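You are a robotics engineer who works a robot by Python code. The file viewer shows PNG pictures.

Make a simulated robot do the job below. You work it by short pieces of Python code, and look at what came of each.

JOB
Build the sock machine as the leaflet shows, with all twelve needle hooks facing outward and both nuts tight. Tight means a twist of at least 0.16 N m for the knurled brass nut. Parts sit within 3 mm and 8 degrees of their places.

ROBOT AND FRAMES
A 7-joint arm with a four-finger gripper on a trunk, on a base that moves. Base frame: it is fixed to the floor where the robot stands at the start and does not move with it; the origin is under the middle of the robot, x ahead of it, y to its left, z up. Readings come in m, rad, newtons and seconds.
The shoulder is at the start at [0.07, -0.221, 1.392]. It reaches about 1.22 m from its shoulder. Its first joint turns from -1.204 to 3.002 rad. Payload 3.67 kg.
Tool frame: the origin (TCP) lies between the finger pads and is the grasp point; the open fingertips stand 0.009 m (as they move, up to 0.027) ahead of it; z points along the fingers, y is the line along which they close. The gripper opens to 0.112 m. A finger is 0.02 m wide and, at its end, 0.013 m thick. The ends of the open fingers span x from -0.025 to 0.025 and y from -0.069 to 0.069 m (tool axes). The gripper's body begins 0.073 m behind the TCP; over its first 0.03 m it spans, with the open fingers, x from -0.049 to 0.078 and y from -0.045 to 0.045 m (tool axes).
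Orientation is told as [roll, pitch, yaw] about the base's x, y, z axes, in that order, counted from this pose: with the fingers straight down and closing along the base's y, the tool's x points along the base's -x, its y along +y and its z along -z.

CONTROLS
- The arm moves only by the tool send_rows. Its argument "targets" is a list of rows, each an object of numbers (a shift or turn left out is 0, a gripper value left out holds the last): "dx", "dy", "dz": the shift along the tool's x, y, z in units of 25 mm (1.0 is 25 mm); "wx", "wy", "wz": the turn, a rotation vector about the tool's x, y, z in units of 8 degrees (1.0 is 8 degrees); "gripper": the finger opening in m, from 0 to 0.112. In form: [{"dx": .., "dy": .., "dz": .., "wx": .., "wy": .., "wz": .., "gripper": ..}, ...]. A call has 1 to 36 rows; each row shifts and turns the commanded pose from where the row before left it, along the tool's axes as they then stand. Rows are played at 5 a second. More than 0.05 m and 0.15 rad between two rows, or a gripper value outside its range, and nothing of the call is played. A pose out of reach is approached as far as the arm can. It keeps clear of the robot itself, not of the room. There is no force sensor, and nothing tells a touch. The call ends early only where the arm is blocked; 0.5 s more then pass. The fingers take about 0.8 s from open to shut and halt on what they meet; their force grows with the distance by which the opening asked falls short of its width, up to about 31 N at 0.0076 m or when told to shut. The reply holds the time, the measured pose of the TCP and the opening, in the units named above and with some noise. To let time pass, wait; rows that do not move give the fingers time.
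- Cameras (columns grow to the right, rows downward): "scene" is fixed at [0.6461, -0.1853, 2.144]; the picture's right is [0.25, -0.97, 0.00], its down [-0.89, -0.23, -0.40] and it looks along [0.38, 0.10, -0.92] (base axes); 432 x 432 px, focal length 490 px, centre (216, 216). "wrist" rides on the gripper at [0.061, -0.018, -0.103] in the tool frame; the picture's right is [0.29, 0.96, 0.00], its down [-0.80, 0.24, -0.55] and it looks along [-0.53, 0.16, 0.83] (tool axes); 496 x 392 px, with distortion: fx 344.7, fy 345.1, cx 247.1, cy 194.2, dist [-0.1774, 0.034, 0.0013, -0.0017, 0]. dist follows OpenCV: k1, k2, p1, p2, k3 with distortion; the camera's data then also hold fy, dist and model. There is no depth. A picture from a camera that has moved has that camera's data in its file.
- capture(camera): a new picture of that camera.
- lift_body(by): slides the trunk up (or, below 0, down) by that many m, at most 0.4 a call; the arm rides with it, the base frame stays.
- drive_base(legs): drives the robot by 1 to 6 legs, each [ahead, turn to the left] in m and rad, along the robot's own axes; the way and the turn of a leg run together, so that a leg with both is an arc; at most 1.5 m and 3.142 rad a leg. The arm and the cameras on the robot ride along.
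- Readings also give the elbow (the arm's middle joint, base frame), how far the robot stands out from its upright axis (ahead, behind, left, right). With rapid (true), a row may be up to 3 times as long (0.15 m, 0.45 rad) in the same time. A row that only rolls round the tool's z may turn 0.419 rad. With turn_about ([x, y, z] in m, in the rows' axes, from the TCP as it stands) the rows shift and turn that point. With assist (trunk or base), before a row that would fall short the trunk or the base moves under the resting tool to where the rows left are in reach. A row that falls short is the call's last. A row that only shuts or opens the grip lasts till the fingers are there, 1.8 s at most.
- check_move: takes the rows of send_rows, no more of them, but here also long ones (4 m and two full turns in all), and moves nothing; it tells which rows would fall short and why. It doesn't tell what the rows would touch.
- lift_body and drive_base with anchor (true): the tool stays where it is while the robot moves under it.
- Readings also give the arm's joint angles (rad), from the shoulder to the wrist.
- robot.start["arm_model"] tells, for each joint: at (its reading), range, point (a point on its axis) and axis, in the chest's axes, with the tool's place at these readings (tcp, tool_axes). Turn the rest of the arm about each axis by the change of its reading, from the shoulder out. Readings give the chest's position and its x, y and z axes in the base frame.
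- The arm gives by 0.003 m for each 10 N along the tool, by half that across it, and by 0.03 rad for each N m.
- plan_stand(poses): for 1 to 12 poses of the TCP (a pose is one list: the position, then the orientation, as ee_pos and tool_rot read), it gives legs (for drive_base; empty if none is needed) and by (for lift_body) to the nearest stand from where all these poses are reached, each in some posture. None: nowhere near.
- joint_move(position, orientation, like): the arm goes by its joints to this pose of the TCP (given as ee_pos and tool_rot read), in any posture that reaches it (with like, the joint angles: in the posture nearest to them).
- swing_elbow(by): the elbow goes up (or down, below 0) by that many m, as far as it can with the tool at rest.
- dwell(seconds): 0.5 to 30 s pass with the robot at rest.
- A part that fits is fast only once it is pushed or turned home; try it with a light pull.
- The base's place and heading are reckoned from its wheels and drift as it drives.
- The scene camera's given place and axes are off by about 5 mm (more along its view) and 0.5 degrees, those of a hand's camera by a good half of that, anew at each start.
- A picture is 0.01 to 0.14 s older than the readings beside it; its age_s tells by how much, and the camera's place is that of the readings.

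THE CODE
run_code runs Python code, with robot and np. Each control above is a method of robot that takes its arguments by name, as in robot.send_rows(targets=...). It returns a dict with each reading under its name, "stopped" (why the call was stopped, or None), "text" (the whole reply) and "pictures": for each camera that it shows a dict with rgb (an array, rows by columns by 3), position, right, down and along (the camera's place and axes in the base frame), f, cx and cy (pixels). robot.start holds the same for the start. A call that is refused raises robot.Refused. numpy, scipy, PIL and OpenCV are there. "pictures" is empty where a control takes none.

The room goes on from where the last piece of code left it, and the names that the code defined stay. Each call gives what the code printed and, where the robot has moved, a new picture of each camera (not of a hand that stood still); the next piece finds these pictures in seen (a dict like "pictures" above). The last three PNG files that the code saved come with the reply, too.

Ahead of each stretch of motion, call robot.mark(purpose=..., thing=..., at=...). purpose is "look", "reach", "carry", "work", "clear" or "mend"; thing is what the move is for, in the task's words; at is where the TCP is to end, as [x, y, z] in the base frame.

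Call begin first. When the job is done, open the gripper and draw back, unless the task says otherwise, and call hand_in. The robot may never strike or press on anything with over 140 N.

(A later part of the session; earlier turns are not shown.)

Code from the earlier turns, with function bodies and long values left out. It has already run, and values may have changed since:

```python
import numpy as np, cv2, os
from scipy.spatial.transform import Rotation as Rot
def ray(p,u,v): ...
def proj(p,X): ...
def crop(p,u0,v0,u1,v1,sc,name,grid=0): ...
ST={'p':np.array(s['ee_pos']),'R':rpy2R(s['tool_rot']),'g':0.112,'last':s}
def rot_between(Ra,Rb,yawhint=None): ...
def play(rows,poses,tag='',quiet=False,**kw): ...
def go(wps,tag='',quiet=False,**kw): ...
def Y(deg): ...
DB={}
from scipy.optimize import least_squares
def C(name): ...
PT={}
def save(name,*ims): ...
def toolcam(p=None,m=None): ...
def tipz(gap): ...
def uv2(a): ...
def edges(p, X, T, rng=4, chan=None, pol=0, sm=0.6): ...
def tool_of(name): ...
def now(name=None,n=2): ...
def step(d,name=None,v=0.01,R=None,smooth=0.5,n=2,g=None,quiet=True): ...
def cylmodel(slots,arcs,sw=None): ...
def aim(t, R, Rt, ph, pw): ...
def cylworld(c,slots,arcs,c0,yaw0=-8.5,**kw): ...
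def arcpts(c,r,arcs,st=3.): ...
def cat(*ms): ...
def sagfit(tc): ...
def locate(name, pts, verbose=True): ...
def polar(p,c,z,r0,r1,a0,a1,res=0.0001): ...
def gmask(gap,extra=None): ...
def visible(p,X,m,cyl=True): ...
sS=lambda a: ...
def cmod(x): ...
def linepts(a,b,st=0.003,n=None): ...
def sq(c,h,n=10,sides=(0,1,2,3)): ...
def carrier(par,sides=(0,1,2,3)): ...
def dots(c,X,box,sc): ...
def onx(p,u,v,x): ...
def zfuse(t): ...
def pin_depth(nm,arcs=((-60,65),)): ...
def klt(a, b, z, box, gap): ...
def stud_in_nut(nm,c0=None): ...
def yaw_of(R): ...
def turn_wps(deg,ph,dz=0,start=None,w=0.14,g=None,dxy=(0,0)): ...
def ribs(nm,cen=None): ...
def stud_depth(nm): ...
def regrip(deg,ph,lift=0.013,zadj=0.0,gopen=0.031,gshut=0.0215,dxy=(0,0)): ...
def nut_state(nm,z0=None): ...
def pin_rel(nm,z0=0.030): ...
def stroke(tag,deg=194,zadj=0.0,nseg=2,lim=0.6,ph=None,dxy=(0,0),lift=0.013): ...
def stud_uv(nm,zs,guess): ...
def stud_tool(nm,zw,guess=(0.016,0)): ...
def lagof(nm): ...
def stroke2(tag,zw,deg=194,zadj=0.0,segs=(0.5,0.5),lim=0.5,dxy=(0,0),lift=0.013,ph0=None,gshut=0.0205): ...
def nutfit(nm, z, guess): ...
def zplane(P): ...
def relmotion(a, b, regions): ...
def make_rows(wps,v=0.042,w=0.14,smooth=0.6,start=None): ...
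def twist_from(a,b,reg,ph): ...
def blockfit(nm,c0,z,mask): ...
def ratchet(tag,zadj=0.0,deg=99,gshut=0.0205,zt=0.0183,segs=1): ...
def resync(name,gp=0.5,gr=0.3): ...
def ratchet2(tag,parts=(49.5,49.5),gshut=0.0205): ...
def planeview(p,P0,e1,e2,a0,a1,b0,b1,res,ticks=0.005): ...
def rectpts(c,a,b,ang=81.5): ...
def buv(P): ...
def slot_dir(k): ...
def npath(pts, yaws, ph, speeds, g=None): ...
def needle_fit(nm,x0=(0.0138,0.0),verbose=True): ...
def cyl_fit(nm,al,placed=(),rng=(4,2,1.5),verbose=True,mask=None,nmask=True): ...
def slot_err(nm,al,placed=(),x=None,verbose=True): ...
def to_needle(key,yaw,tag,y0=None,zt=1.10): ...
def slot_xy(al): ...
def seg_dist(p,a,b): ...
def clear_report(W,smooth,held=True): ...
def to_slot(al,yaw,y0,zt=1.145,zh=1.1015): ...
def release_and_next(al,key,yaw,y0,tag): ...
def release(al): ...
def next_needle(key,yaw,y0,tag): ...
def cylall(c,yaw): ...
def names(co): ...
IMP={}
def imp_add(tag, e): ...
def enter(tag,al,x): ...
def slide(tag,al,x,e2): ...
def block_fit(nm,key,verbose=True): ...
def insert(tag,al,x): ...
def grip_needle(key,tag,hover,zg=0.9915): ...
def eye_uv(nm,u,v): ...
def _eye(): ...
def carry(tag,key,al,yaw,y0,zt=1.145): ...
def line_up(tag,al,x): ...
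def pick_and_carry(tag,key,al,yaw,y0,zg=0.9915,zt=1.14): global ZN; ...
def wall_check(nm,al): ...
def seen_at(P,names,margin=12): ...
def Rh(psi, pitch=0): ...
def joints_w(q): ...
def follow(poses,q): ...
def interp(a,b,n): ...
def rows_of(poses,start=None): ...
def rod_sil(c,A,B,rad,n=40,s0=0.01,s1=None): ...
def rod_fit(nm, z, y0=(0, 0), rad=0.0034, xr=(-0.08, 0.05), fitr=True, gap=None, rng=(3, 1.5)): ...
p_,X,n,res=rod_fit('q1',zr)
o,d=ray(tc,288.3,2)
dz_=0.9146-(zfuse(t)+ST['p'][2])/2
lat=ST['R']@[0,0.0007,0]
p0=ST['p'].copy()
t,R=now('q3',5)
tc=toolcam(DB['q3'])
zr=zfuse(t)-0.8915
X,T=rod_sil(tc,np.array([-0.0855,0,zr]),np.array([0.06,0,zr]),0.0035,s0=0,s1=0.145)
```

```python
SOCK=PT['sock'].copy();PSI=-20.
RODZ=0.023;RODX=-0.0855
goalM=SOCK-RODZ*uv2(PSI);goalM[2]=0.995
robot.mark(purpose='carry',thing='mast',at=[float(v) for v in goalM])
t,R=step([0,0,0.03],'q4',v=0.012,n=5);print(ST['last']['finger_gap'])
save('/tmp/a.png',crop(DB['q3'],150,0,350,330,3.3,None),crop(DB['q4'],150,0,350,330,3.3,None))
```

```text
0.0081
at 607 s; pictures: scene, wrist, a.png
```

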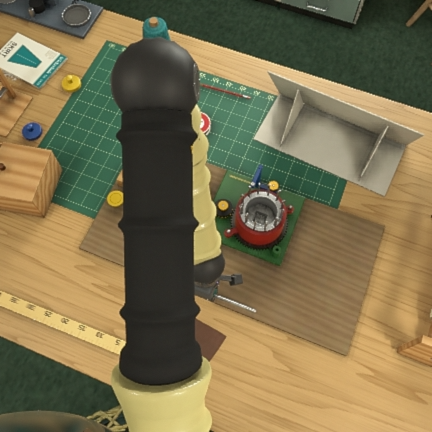

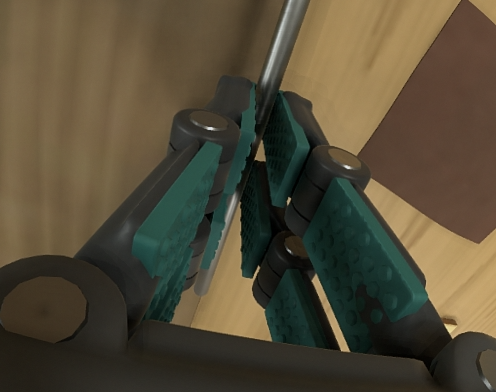

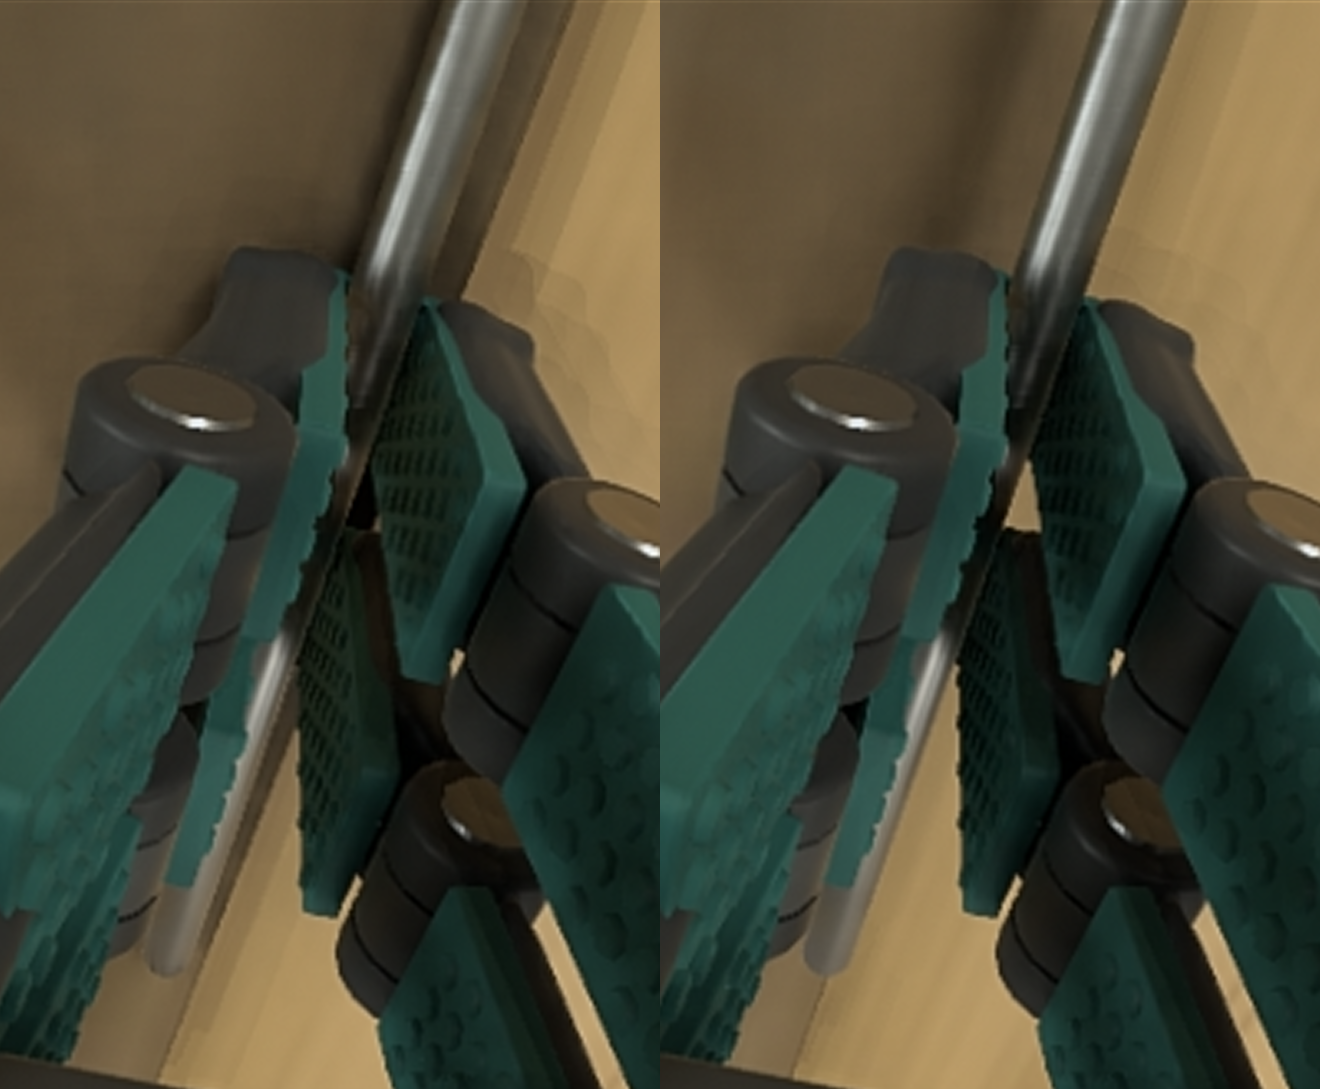

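```python
resync('q4')
def Rm_(th,beta):
    # tool x raised by th toward the vertical, fingers leaning toward heading beta
    return Y(beta+180)@Rot.from_rotvec([0,np.radians(th),0]).as_matrix()
print(np.abs(Rm_(90,-20)-Rh(-20)).max())
ss=lambda a:(lambda b:b*b*(3-2*b))(np.clip(a,0,1))
def mast_path(n=24,b0=0.25):
    p0=ST['p'].copy();hov=SOCK-RODZ*uv2(PSI);hov[2]=SOCK[2]+0.012-RODX
    c1=p0+[0.0,-0.02,0.13];c2=hov-0.085*uv2(PSI)+[0,0.01,0.035];P=[]
    for k in range(1,n+1):
        s=k/n;p=(1-s)**3*p0+3*s*(1-s)**2*c1+3*s*s*(1-s)*c2+s**3*hov
        th=90*np.clip(s/0.72,0,1);be=-97.6+(PSI+97.6)*np.clip((s-b0)/(0.9-b0),0,1)
        P.append((p,Rm_(th,be)))
    return P
q_now=np.array(ST['last']['joint angles'])
for b0 in (0.0,0.15,0.3):
    P=mast_path(b0=b0);Q,E=follow(P,q_now)
    print(b0,'maxstep',np.abs(np.diff(np.r_[[q_now],Q],axis=0)).max(0).round(2),'end',Q[-1].round(2),E.max().round(4),joints_w(Q[-1])[3].round(2))
    print(robot.check_move(targets=rows_of(P))['text'])
P=mast_path(b0=0.2)
for p,R in P[::2]+P[-1:]: print(p.round(3),(p+R@[RODX,0,RODZ]).round(3),(p+R@[0.132,0,RODZ]).round(3),(p+R@[0,0,-0.235]).round(3))
```

```text
2.2204460492503128e-16
0.0 maxstep [0.08 0.1  0.08 0.02 0.98 0.17 1.03] end [ 1.48 -0.31 -0.62  2.34  0.89  1.5  -2.14] 0.0296 [0.95 0.23 1.32]
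every row is in reach
0.15 maxstep [0.08 0.1  0.05 0.02 0.73 0.12 0.69] end [ 1.48 -0.31 -0.63  2.34 -2.25 -1.49  1.01] 0.0033 [0.95 0.23 1.32]
every row is in reach
0.3 maxstep [0.08 0.09 0.06 0.02 0.32 0.12 0.27] end [ 1.47 -0.32 -0.64  2.34 -2.24 -1.48  1.01] 0.0 [0.94 0.23 1.31]
every row is in reach
[ 0.95  -0.088  0.96 ] [ 0.961 -0.006  0.929] [ 0.932 -0.221  0.949] [ 0.953 -0.067  1.194]
[ 0.952 -0.096  0.987] [ 0.962 -0.02   0.942] [ 0.934 -0.228  1.001] [ 0.96  -0.033  1.213]
[ 0.956 -0.105  1.009] [ 0.964 -0.039  0.951] [ 0.941 -0.233  1.047] [ 0.968 -0.003  1.221]
[ 0.962 -0.117  1.027] [ 0.959 -0.062  0.958] [ 0.967 -0.236  1.087] [0.955 0.023 1.216]
[ 0.969 -0.129  1.041] [ 0.961 -0.089  0.963] [ 0.991 -0.234  1.121] [0.934 0.038 1.201]
[ 0.979 -0.143  1.05 ] [ 0.969 -0.118  0.966] [ 1.011 -0.228  1.149] [0.908 0.041 1.177]
[ 0.99  -0.157  1.056] [ 0.984 -0.148  0.968] [ 1.026 -0.219  1.17 ] [0.88  0.03  1.145]
[ 1.003 -0.172  1.059] [ 1.006 -0.176  0.97 ] [ 1.034 -0.21   1.183] [0.856 0.005 1.107]
[ 1.017 -0.186  1.059] [ 1.033 -0.2    0.973] [ 1.037 -0.204  1.19 ] [ 0.84  -0.031  1.065]
[ 1.033 -0.2    1.056] [ 1.052 -0.212  0.97 ] [ 1.052 -0.212  1.188] [ 0.833 -0.076  1.056]
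[ 1.05  -0.213  1.051] [ 1.071 -0.222  0.965] [ 1.071 -0.222  1.183] [ 0.833 -0.122  1.051]
[ 1.069 -0.224  1.043] [ 1.09  -0.232  0.958] [ 1.09  -0.232  1.175] [ 0.848 -0.144  1.043]
[ 1.078 -0.229  1.039] [ 1.1   -0.237  0.954] [ 1.1   -0.237  1.171] [ 0.858 -0.149  1.039]
at 607 s; pictures: scene, wrist
```

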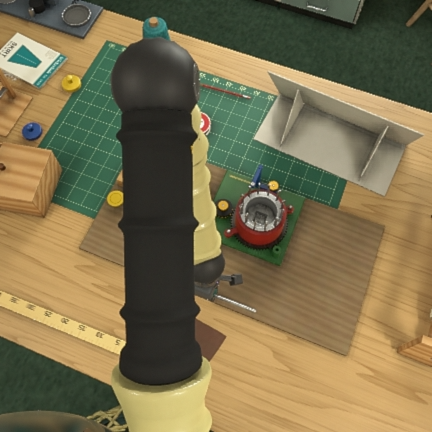

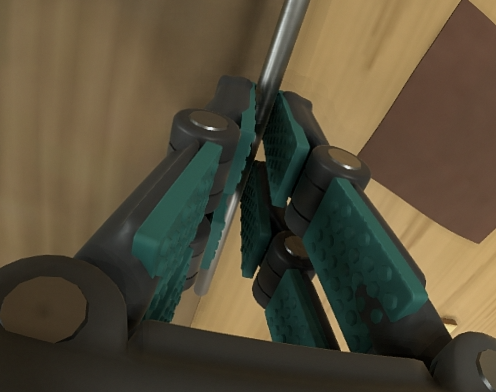

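```python
P=mast_path(n=28,b0=0.35)
W=[dict(p=p+[0,0,0.001*k/28],R=R,n=1.0) for k,(p,R) in enumerate(P)]
rows,poses=make_rows(W,smooth=0.6);print(len(rows),robot.check_move(targets=rows)['text'])
r=play(rows,poses,'',False);t,R=now('q5',5);resync('q5')
print(t,(t+R@[RODX,0,RODZ]),SOCK,np.degrees(rot_between(Rh(PSI),R)));print(ST['last']['elbow'])
c=C('q5');a_=np.radians(np.arange(0,360,15));circ=np.c_[np.cos(a_),np.sin(a_),0*a_]
save('/tmp/a.png',dots(c,np.r_[SOCK+0.011*circ,SOCK+0.0047*circ],(150,240,280,345),8))
save('/tmp/b.png',crop(DB['q5'],0,0,496,392,2,None))
```

```text
31 every row is in reach
 t=615.0 pos [ 1.0778 -0.2291  1.0403] rpy° [-20.17  89.84 139.57] gap 0.0081 err mm [-0.7  0.4  0. ] rot° [ 0.11  0.12 -0.26] q [ 1.59 -0.15 -0.5   2.34 -2.32 -1.64  0.87]  
[ 1.0785 -0.2288  1.0409] [ 1.0996 -0.2364  0.9553] [ 1.1001 -0.2374  0.9418] [ 0.1892  0.2741 -0.0902]
[1.0007, 0.1734, 1.3697]
at 615 s; pictures: scene, wrist, a.png, b.png
```

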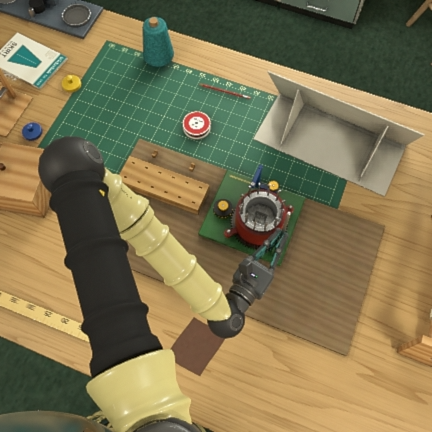

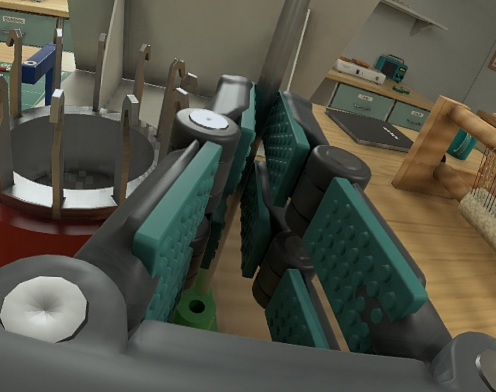

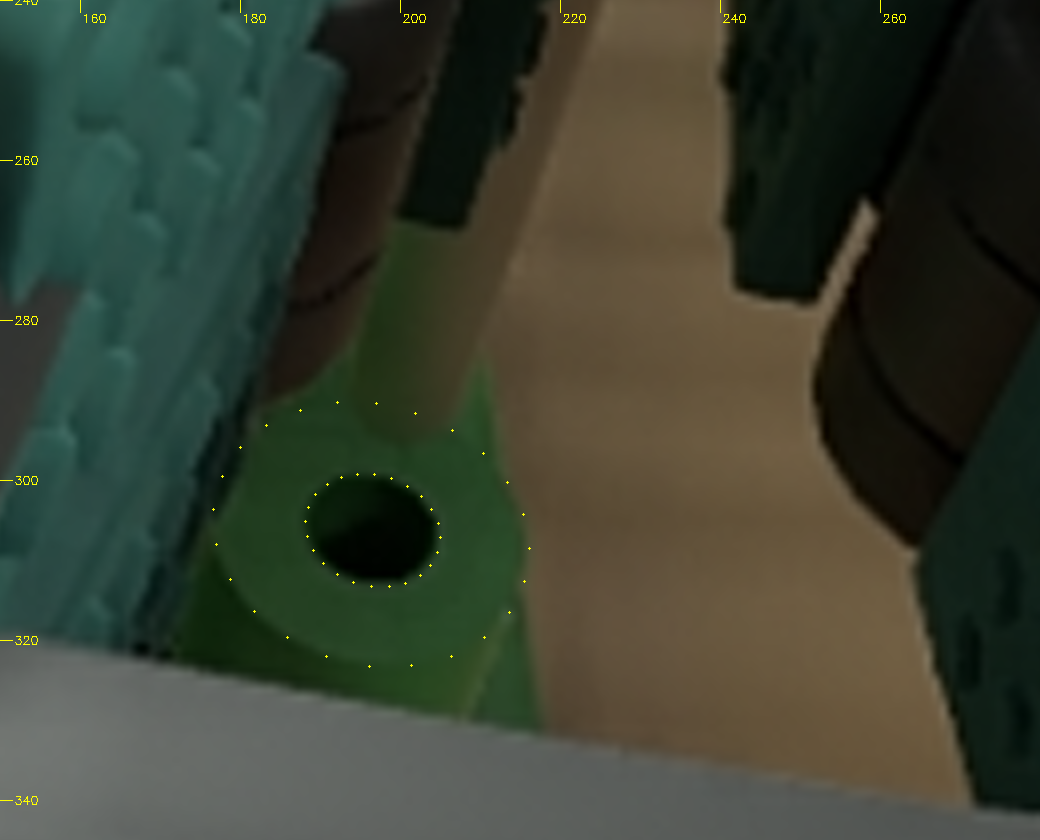

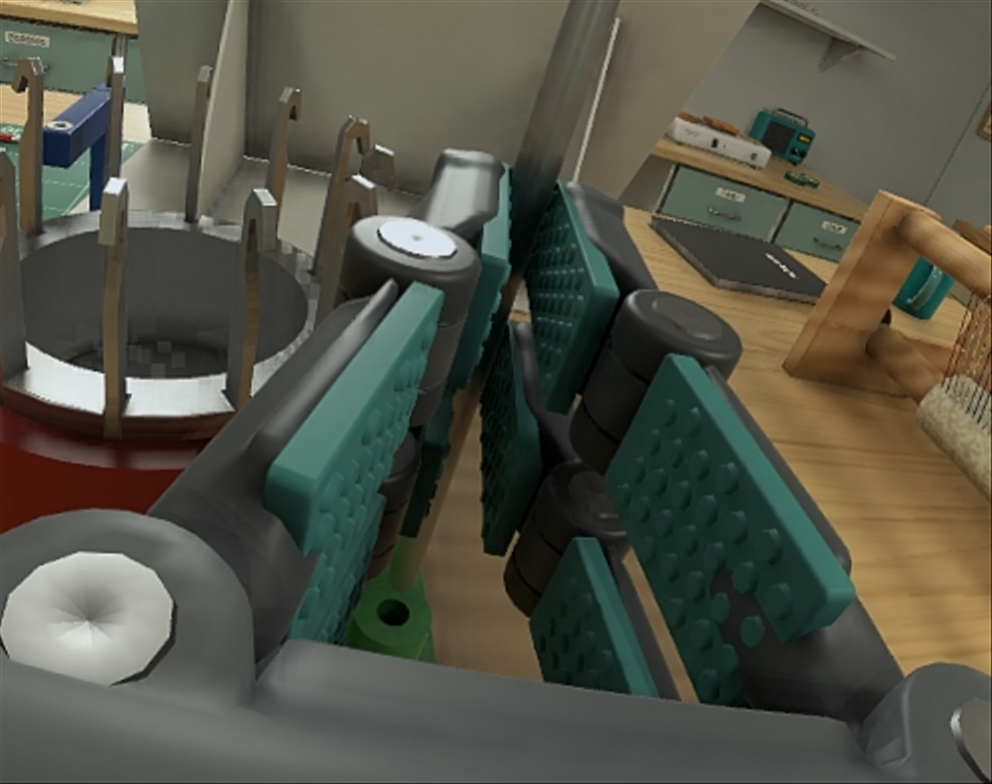

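```python
def rod_end_fit(nm,z=RODZ,x0=(RODX,0.0,0.0038)):
    tc=toolcam(DB[nm])
    def mod(p):
        A=np.array([p[0],p[1],z]);X1,T1=rod_sil(tc,A,A+[0.014,0,0],p[2],n=8,s0=0.002,s1=0.014)
        d=A-tc['position'];w=np.cross([1,0,0],d);w/=np.linalg.norm(w);f=np.cross(w,[1,0,0]);f*=-np.sign(f@d)
        a=np.radians(np.linspace(-60,60,11));r_=p[2]
        X2=A+r_*(np.cos(a)[:,None]*f+np.sin(a)[:,None]*w);T2=-np.sin(a)[:,None]*f+np.cos(a)[:,None]*w
        return np.r_[X1,X2],np.r_[T1,T2]
    p=np.array(x0)
    for g in (2,1.5):
        X,T=mod(p);mm,n_,q=edges(tc,X,T,g);ok=q>1.5
        rr=least_squares(lambda p:((proj(tc,mod(p)[0])-mm)*n_).sum(1)[ok],p,x_scale=1e-3,loss='cauchy',f_scale=0.4);p=rr.x
    return p,mod(p)[0],int(ok.sum()),float(np.median(np.abs(rr.fun)))
ims=[]
for nm in ('q2','q3','q4','q5'):
    p_,X,n,res=rod_end_fit(nm);print(nm,p_*1e3,n,res);ims.append(dots(toolcam(DB[nm]),X,(185,270,220,305),7))
save('/tmp/a.png',*ims)
def hole_fit(nm,rad=0.0045,arc=(0,360),z=None,r0=None):
    c=C(nm);a=np.radians(np.arange(arc[0],arc[1],10.))+np.radians(PSI);U=np.c_[np.cos(a),np.sin(a),0*a];T=np.c_[-np.sin(a),np.cos(a),0*a]
    p=np.array([0,0,rad])
    for g in (3,1.5):
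        X=SOCK+[p[0],p[1],0]+p[2]*U;mm,n_,q=edges(c,X,T,g);ok=q>2
        rr=least_squares(lambda p:np.r_[((proj(c,SOCK+[p[0],p[1],0]+p[2]*U)-mm)*n_).sum(1)[ok],(p[2]-rad)*(3e3 if r0 else 10)],p,x_scale=1e-3,loss='cauchy',f_scale=0.4);p=rr.x
    return SOCK+[p[0],p[1],0],p[2],int(ok.sum()),float(np.median(np.abs(rr.fun)))
hc,hr,n,res=hole_fit('q5');t,R=tool_of('q5');print(hc-SOCK,hr,n,res,(R.T@(hc-t))*1e3)
```

```text
q2 [-83.5488  -0.6901   3.8645] 27 0.10280371514097073
q3 [-83.6858  -0.4601   4.1604] 23 0.10546650688266421
q4 [-83.4676  -0.4249   4.0199] 24 0.1613283333353677
q5 [-84.2123  -0.3208   3.5153] 23 0.19895183843337755
[0.0002 0.0001 0.    ] 0.004474098642590129 36 0.03501870325511765 [-98.964    0.6408  23.9093]
at 615 s; pictures: a.png
```

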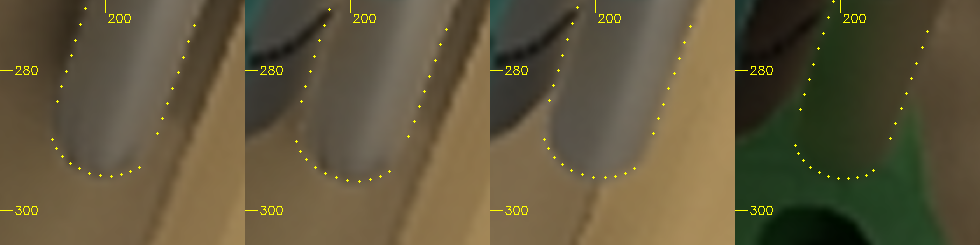

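```python
REND=np.array([-0.0839,-0.00043,0.023])
def sock_err(nm,arc=(0,360)):
    hc,hr,n,res=hole_fit(nm,arc=arc,r0=True);t,R=tool_of(nm);e=R.T@(hc-t)-REND
    print('hole - rod end (tool)',(e*1e3).round(2),n,round(res,2),'hole-SOCK',((hc-SOCK)*1e3).round(2));return e
e=sock_err('q5');IMP['q']=[];imp_add('q',e)
t,R=step(ST['R']@[e[0]+0.0025,0.7*e[1],0.7*e[2]],'q6',v=0.008,n=5)
e=sock_err('q6',arc=(110,250));imp_add('q',e)
c=C('q6');print(np.degrees(rot_between(Rh(PSI),R)),IMP['q'])
save('/tmp/a.png',crop(DB['q6'],170,265,230,325,14,None,grid=10))
```

```text
hole - rod end (tool) [-15.06   1.07   0.91] 36 0.03 hole-SOCK [0.15 0.09 0.  ]
hole - rod end (tool) [-2.36 -0.18 -0.08] 14 0.03 hole-SOCK [1.02 0.98 0.  ]
[ 0.0925  0.1251 -0.2575] [array([ 1.0788, -0.2305,  1.0254]), array([ 1.0786, -0.2299,  1.0255])]
at 616 s; pictures: scene, wrist, a.png
```

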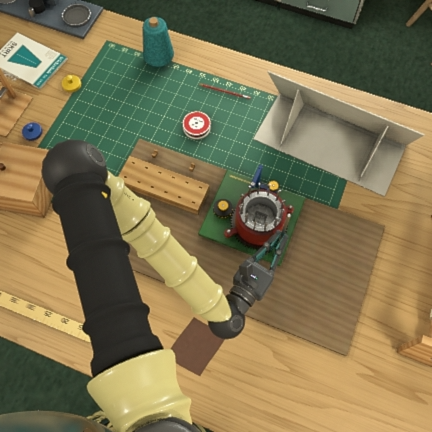

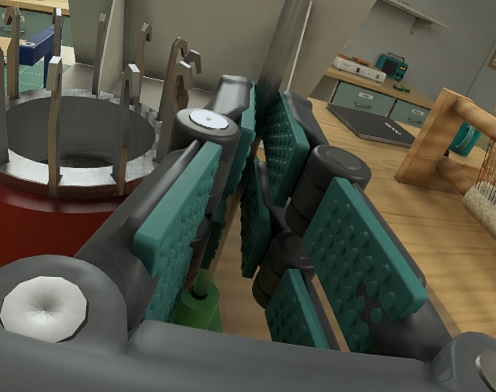

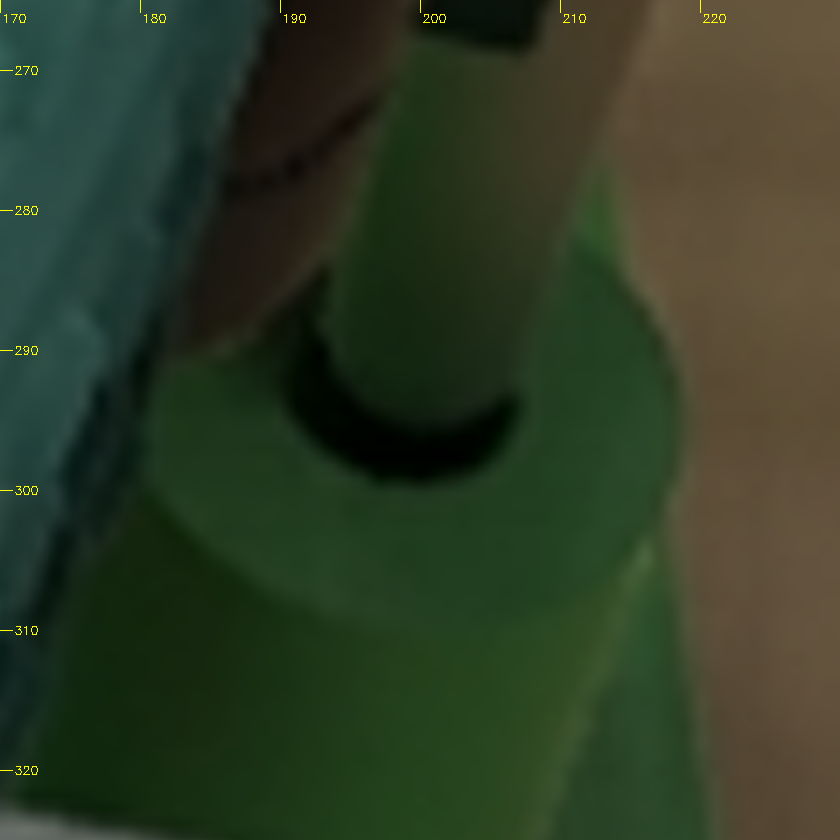

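```python
g_=(0.5*IMP['q'][0]+IMP['q'][1])/1.5
go([dict(p=g_+[0,0,0.0005],v=0.003),dict(p=g_+[0,0,-0.004],v=0.003)],smooth=0.2)
t,R=now('q7',5);print(t,zfuse(t),ST['p']);e=sock_err('q7',arc=(110,250))
save('/tmp/a.png',crop(DB['q6'],170,265,230,325,8,None,grid=10),crop(DB['q7'],170,265,230,325,8,None,grid=10))
```

```text
t=617.0 pos [ 1.0791 -0.2308  1.021 ] rpy° [-17.88  89.73 141.92] gap 0.0081 err mm [ 0.5 -0.7 -0.5] rot° [ 0.13  0.16 -0.15] q [ 1.56 -0.14 -0.49  2.31 -2.3  -1.64  0.87]  
[ 1.0785 -0.23    1.0208] 1.0208917426681183 [ 1.0786 -0.2301  1.0215]
hole - rod end (tool) [ 4.99 -0.32 -0.82] 14 0.07 hole-SOCK [-0.64  0.74  0.  ]
at 617 s; pictures: scene, wrist, a.png
```

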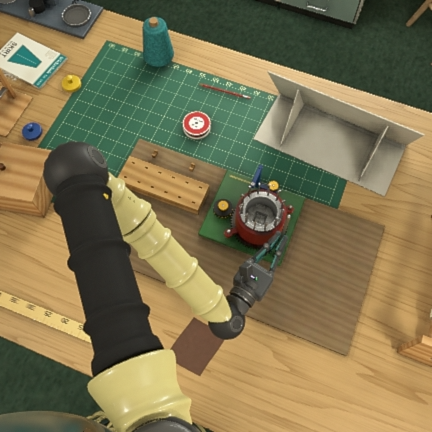

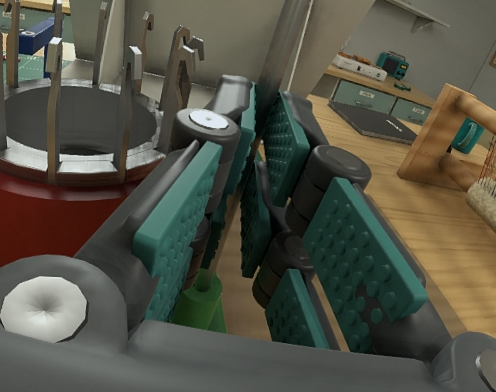

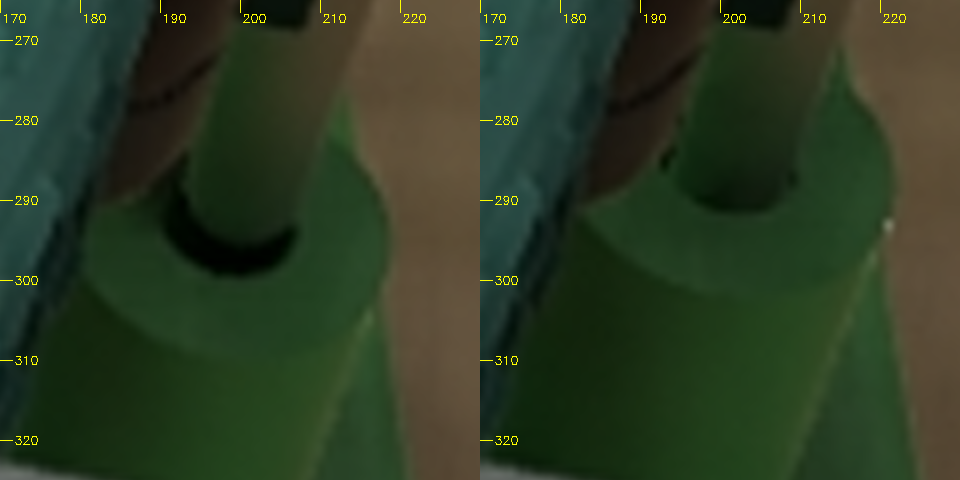

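```python
lat=ST['R']@[0,-0.0002,-0.0003]
t,R=step(lat+[0,0,-0.021],'q8',v=0.008,n=5)
print(t,zfuse(t),ST['p'],np.degrees(rot_between(ST['R'],R)));e=sock_err('q8',arc=(120,240))
save('/tmp/a.png',crop(DB['q7'],170,225,250,325,6,None,grid=10),crop(DB['q8'],170,225,250,325,6,None,grid=10))
```

```text
[ 1.0789 -0.2291  0.9993] 1.0000529452682296 [ 1.0784 -0.2298  1.0005] [ 0.2076  0.0466 -0.185 ]
hole - rod end (tool) [26.46  0.76 -0.78] 7 0.06 hole-SOCK [-0.53  0.47  0.  ]
at 618 s; pictures: scene, wrist, a.png
```

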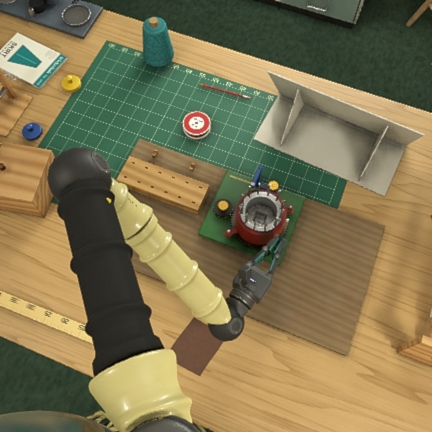

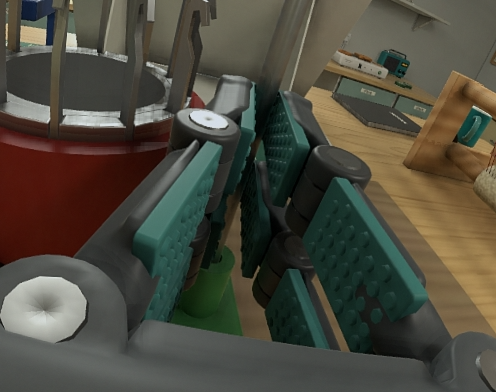

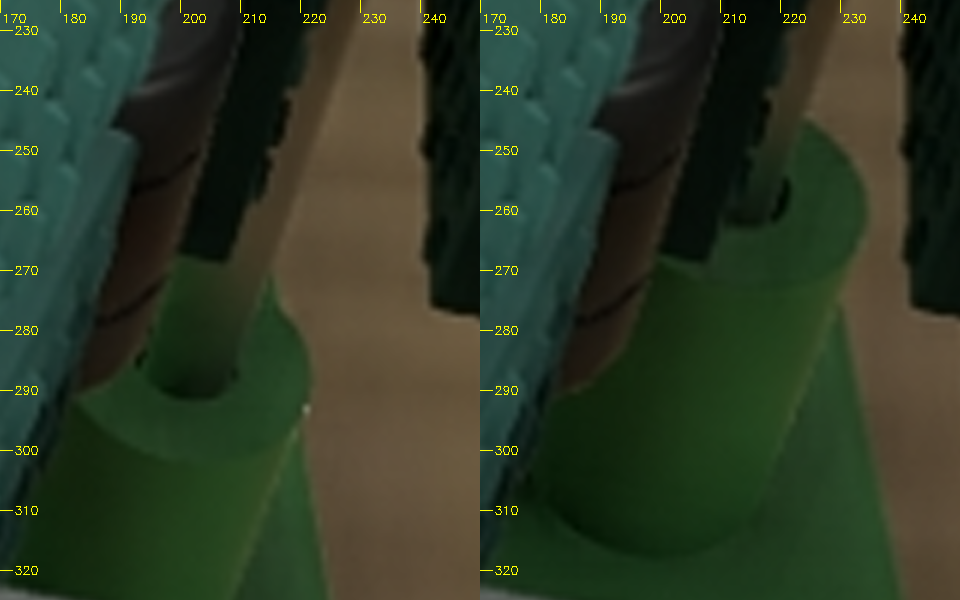

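```python
def sock_depth(nm):
    # how far the socket's top lies above the rod's end, from its outer edge (the rod keeps it centred)
    tc=toolcam(DB[nm]);t,R=tool_of(nm);a=np.radians(np.arange(-20,130,8.));U=np.c_[0*a,np.cos(a),-np.sin(a)];T=np.c_[0*a,-np.sin(a),-np.cos(a)]
    p=np.array([SOCK[2]-zfuse(t),0.0])
    for g in (3,1.5):
        X=np.array([p[0],p[1],0.0226])+0.0108*U;mm,n_,q=edges(tc,X,T,g);ok=q>1.0
        rr=least_squares(lambda p:((proj(tc,np.array([p[0],p[1],0.0226])+0.0108*U)-mm)*n_).sum(1)[ok],p,x_scale=1e-3,loss='cauchy',f_scale=0.4);p=rr.x
    return round((p[0]-REND[0])*1e3,2),round(p[1]*1e3,2),int(ok.sum())
robot.mark(purpose='work',thing='mast',at=[float(ST['p'][0]),float(ST['p'][1]),0.992])
t,R=step([0,0,-0.007],'q9',v=0.004,n=5)
print(t,zfuse(t),ST['p'],np.degrees(rot_between(ST['R'],R)),[sock_depth(k) for k in ('q7','q8','q9')])
save('/tmp/a.png',crop(DB['q8'],170,215,250,325,6,None,grid=10),crop(DB['q9'],170,215,250,325,6,None,grid=10))
```

```text
[ 1.0786 -0.2275  0.9943] 0.9942534118046619 [ 1.0784 -0.2298  0.9935] [ 0.056   0.0067 -0.17  ] [(np.float64(16.35), np.float64(-1.11), 5), (np.float64(26.53), np.float64(0.21), 13), (np.float64(32.49), np.float64(0.43), 14)]
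at 619 s; pictures: scene, wrist, a.png
```

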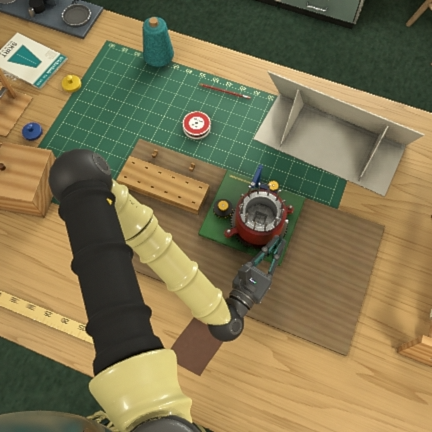

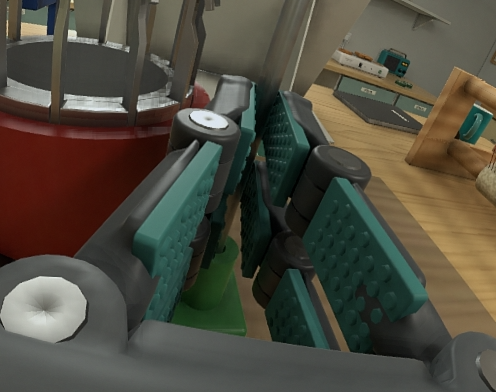

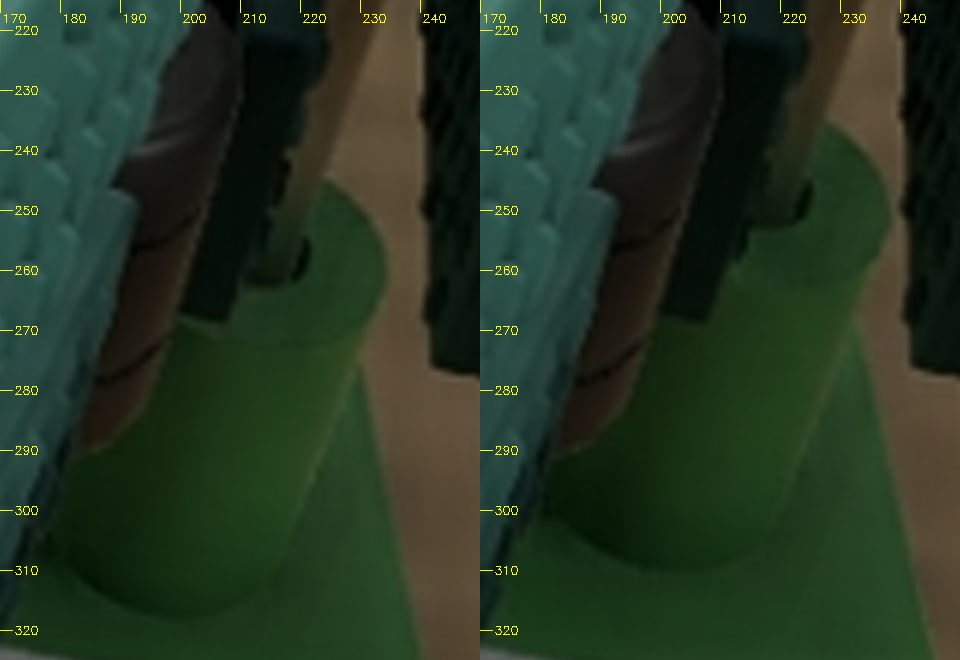

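```python
t,R=step([0,0,-0.005],'q10',v=0.004,n=5)
print(t,zfuse(t),ST['p'],np.degrees(rot_between(ST['R'],R)),[sock_depth(k) for k in ('q9','q10')])
save('/tmp/a.png',crop(DB['q9'],170,215,250,325,6,None,grid=10),crop(DB['q10'],170,215,250,325,6,None,grid=10))
save('/tmp/b.png',crop(DB['q9'],220,0,330,170,4,None,grid=10),crop(DB['q10'],220,0,330,170,4,None,grid=10))
```

```text
[ 1.0784 -0.2289  0.9901] 0.9904832665264549 [ 1.0784 -0.2298  0.9885] [ 0.0858 -0.3639 -0.0367] [(np.float64(32.49), np.float64(0.42), 14), (np.float64(35.81), np.float64(0.67), 14)]
at 620 s; pictures: scene, wrist, a.png, b.png
```

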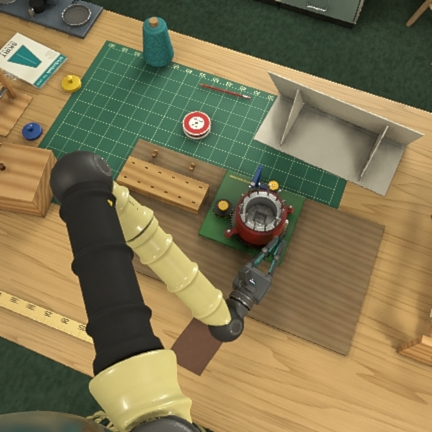

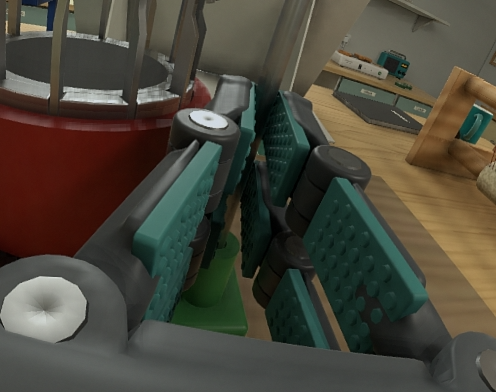

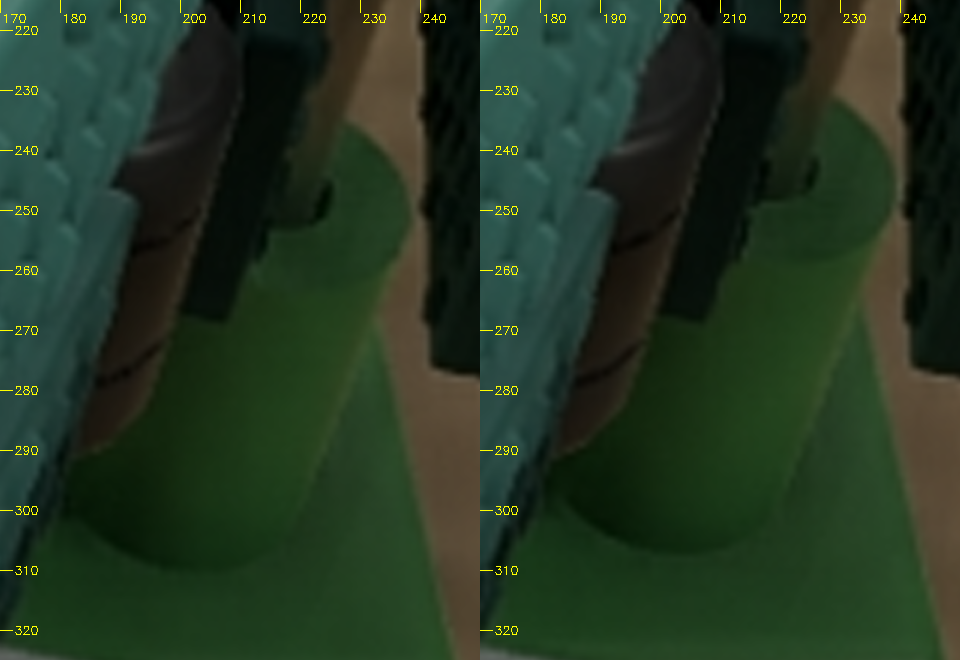

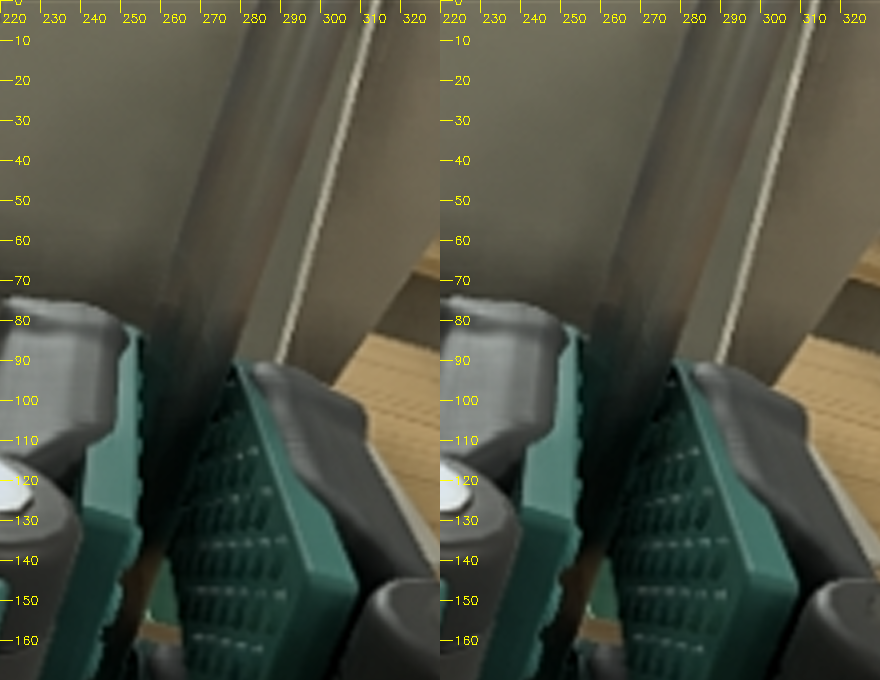

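```python
t,R=step([0,0,-0.0025],'q11',v=0.004,n=5)
print(t,zfuse(t),ST['p'],np.degrees(rot_between(ST['R'],R)),[sock_depth(k) for k in ('q10','q11')],ST['last']['finger_gap'])
save('/tmp/a.png',crop(DB['q10'],170,215,250,325,6,None,grid=10),crop(DB['q11'],170,215,250,325,6,None,grid=10))
```

```text
[ 1.0796 -0.2284  0.9883] 0.9880673049605413 [ 1.0784 -0.2298  0.986 ] [ 0.0572 -0.3908 -0.1709] [(np.float64(35.86), np.float64(0.68), 14), (np.float64(37.57), np.float64(0.42), 14)] 0.0081
at 621 s; pictures: scene, wrist, a.png
```

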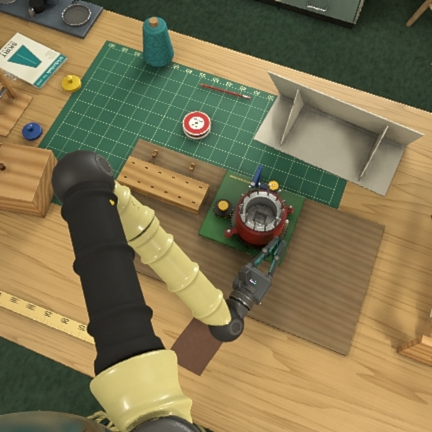

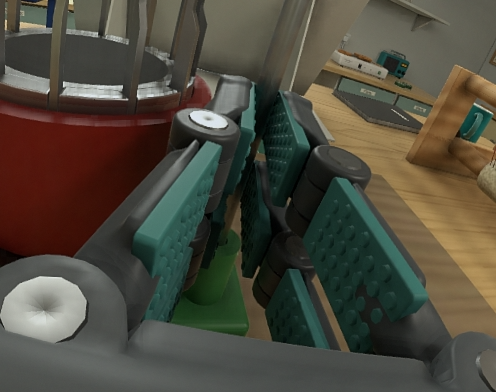

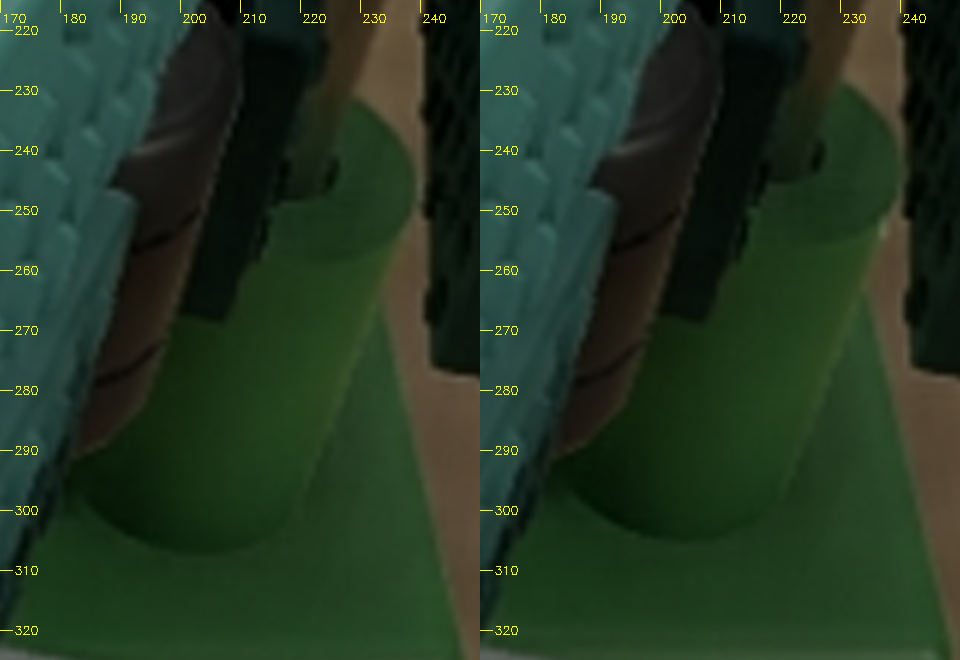

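```python
def scene_avg(n=12):
    ims=[robot.capture(camera='scene')['pictures']['scene'] for _ in range(n)];p=dict(ims[0]);p['f32']=np.mean([i['rgb'].astype(np.float32) for i in ims],0);p['rgb']=np.clip(p['f32']+0.5,0,255).astype(np.uint8);return p
SC={'q11':scene_avg()}
cS=C('S');print(proj(cS,np.array([[1.1001,-0.2374,z_] for z_ in (0.942,1.0,1.05,1.1,1.12,1.13)])))
save('/tmp/a.png',crop(SC['q11'],250,195,310,275,12,None,grid=10))
```

```text
[[276.7385 249.2773]
 [279.3334 241.5103]
 [281.7578 234.2536]
 [284.3779 226.4112]
 [285.4861 223.0942]
 [286.054  221.3945]]
at 621 s; pictures: a.png
```

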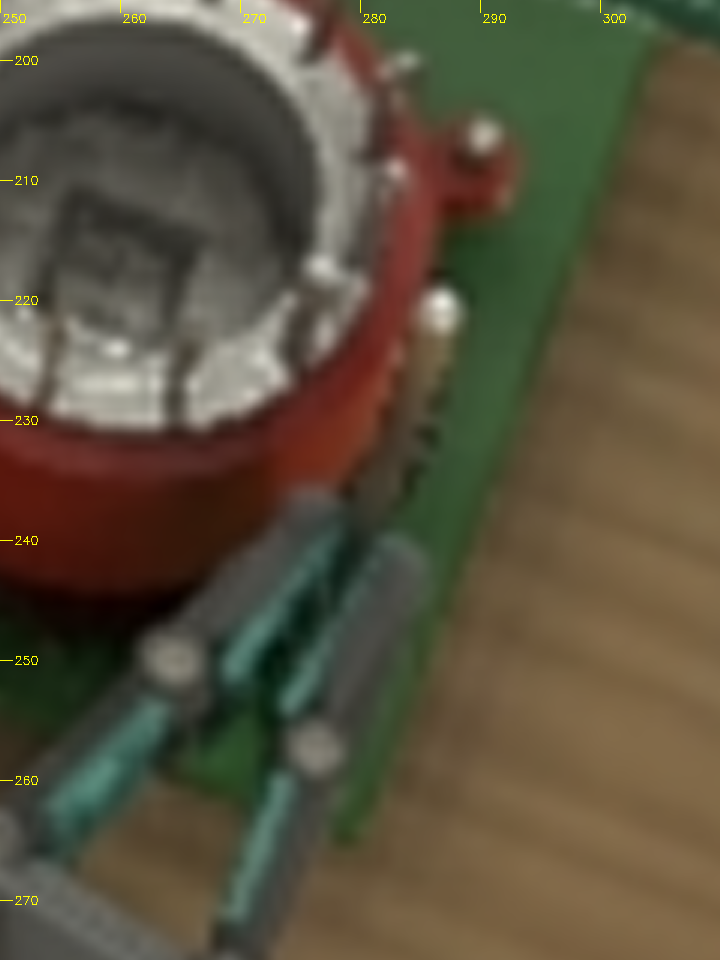

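```python
def shift(a,b,u,v,h=4):
    A=a['f32'].mean(2);B=b['f32'].mean(2);yy,xx=np.mgrid[-h:h+1,-h:h+1]
    from scipy.ndimage import map_coordinates as mc
    ref=mc(A,[v+yy,u+xx],order=3);w=np.exp(-(xx**2+yy**2)/(2*(0.6*h)**2))
    return least_squares(lambda p:((mc(B,[v+yy+p[1],u+xx+p[0]],order=3)*p[2]+p[3]-ref)*w).ravel(),[0,0,1,0],diff_step=None,x_scale=[1,1,0.1,10]).x[:2].round(2)
t,R=step([0,0,-0.0035],'q12',v=0.004,n=5);SC['q12']=scene_avg()
print(t,zfuse(t),ST['p'],np.degrees(rot_between(ST['R'],R)),[sock_depth(k) for k in ('q11','q12')],ST['last']['finger_gap'])
for nm,u,v,h in (('top',286.6,220.8,3),('knuckleL',264.5,249.8,4),('knuckleR',276,257.3,4),('post',290.3,206,3)): print(nm,shift(SC['q11'],SC['q12'],u,v,h))
save('/tmp/a.png',crop(SC['q11'],255,200,300,265,11,None,grid=10),crop(SC['q12'],255,200,300,265,11,None,grid=10))
```

```text
[ 1.0794 -0.2304  0.9837] 0.9840381461127177 [ 1.0784 -0.2298  0.9825] [ 0.0638 -0.3577 -0.1312] [(np.float64(37.93), np.float64(0.42), 11), (np.float64(41.61), np.float64(-0.8), 13)] 0.0081
top [-0.09  0.16]
knuckleL [-0.1  0.4]
knuckleR [-0.03  0.29]
post [0. 0.]
at 622 s; pictures: scene, wrist, a.png
```

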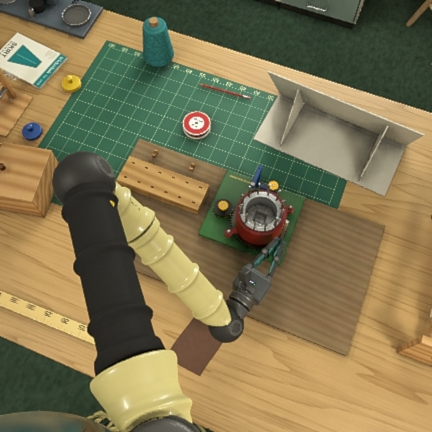

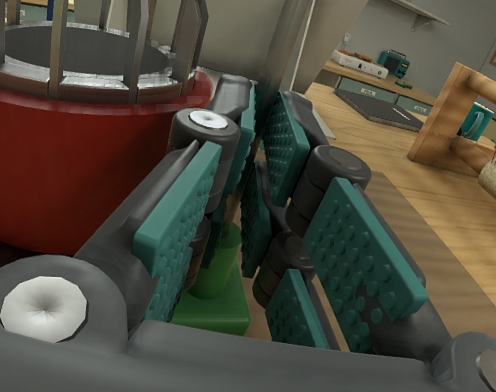

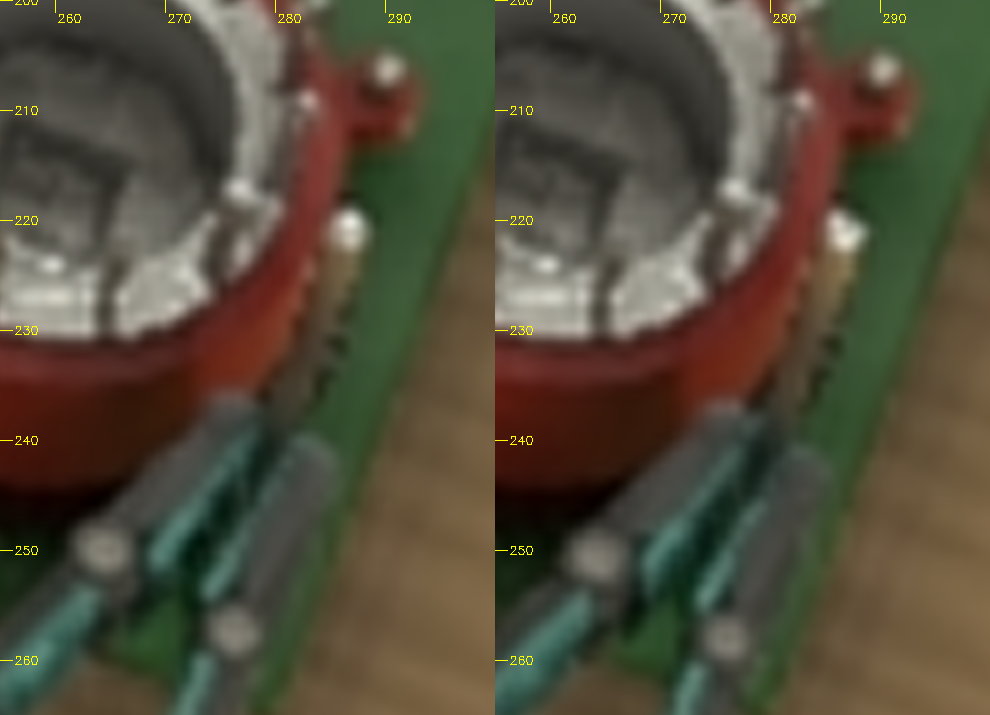

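```python
t,R=step([0,0,0.0045],'q13',v=0.004,n=6);SC['q13']=scene_avg()
print(t,zfuse(t),ST['p'],np.degrees(rot_between(ST['R'],R)),np.degrees(rot_between(ST['R'],DB['q13']['meas'][1])),[sock_depth(k) for k in ('q12','q13')],ST['last']['finger_gap'])
for nm,u,v,h in (('top',286.6,220.8,3),('knuckleL',264.5,249.8,4),('knuckleR',276,257.3,4),('post',290.3,206,3)): print(nm,shift(SC['q12'],SC['q13'],u,v,h))
for k in ('q5','q6','q7','q8','q9','q10','q11','q12','q13'):
    t_,R_=tool_of(k);cp,cR=DB[k]['cmd'];print(k,'z err %.2f'%(((t_[2]+DB[k]['meas'][0][2])/2-cp[2])*1e3),np.degrees(cR.T@(rot_between(cR,R_)+rot_between(cR,DB[k]['meas'][1]))/2).round(2))
```

```text
[ 1.0788 -0.2281  0.9873] 0.9871902062711959 [ 1.0784 -0.2298  0.987 ] [ 0.0685  0.0796 -0.2093] [ 0.0543  0.0691 -0.0938] [(np.float64(39.3), np.float64(0.09), 9), (np.float64(39.37), np.float64(-0.14), 13)] 0.0081
top [-0.  -0.6]
knuckleL [ 0.02 -0.28]
knuckleR [ 0.07 -0.09]
post [-0.   -0.01]
q5 z err 0.32 [-0.18 -0.24  0.07]
q6 z err -0.00 [-0.15 -0.11  0.04]
q7 z err -0.57 [-0.15 -0.16  0.12]
q8 z err -0.41 [-0.14 -0.14  0.15]
q9 z err 0.79 [-0.16 -0.05  0.04]
q10 z err 2.02 [-0.12  0.33  0.18]
q11 z err 2.11 [-0.1   0.33  0.15]
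q12 z err 1.58 [-0.05  0.34  0.17]
q13 z err 0.23 [-0.15 -0.09  0.03]
at 623 s; pictures: scene, wrist
```

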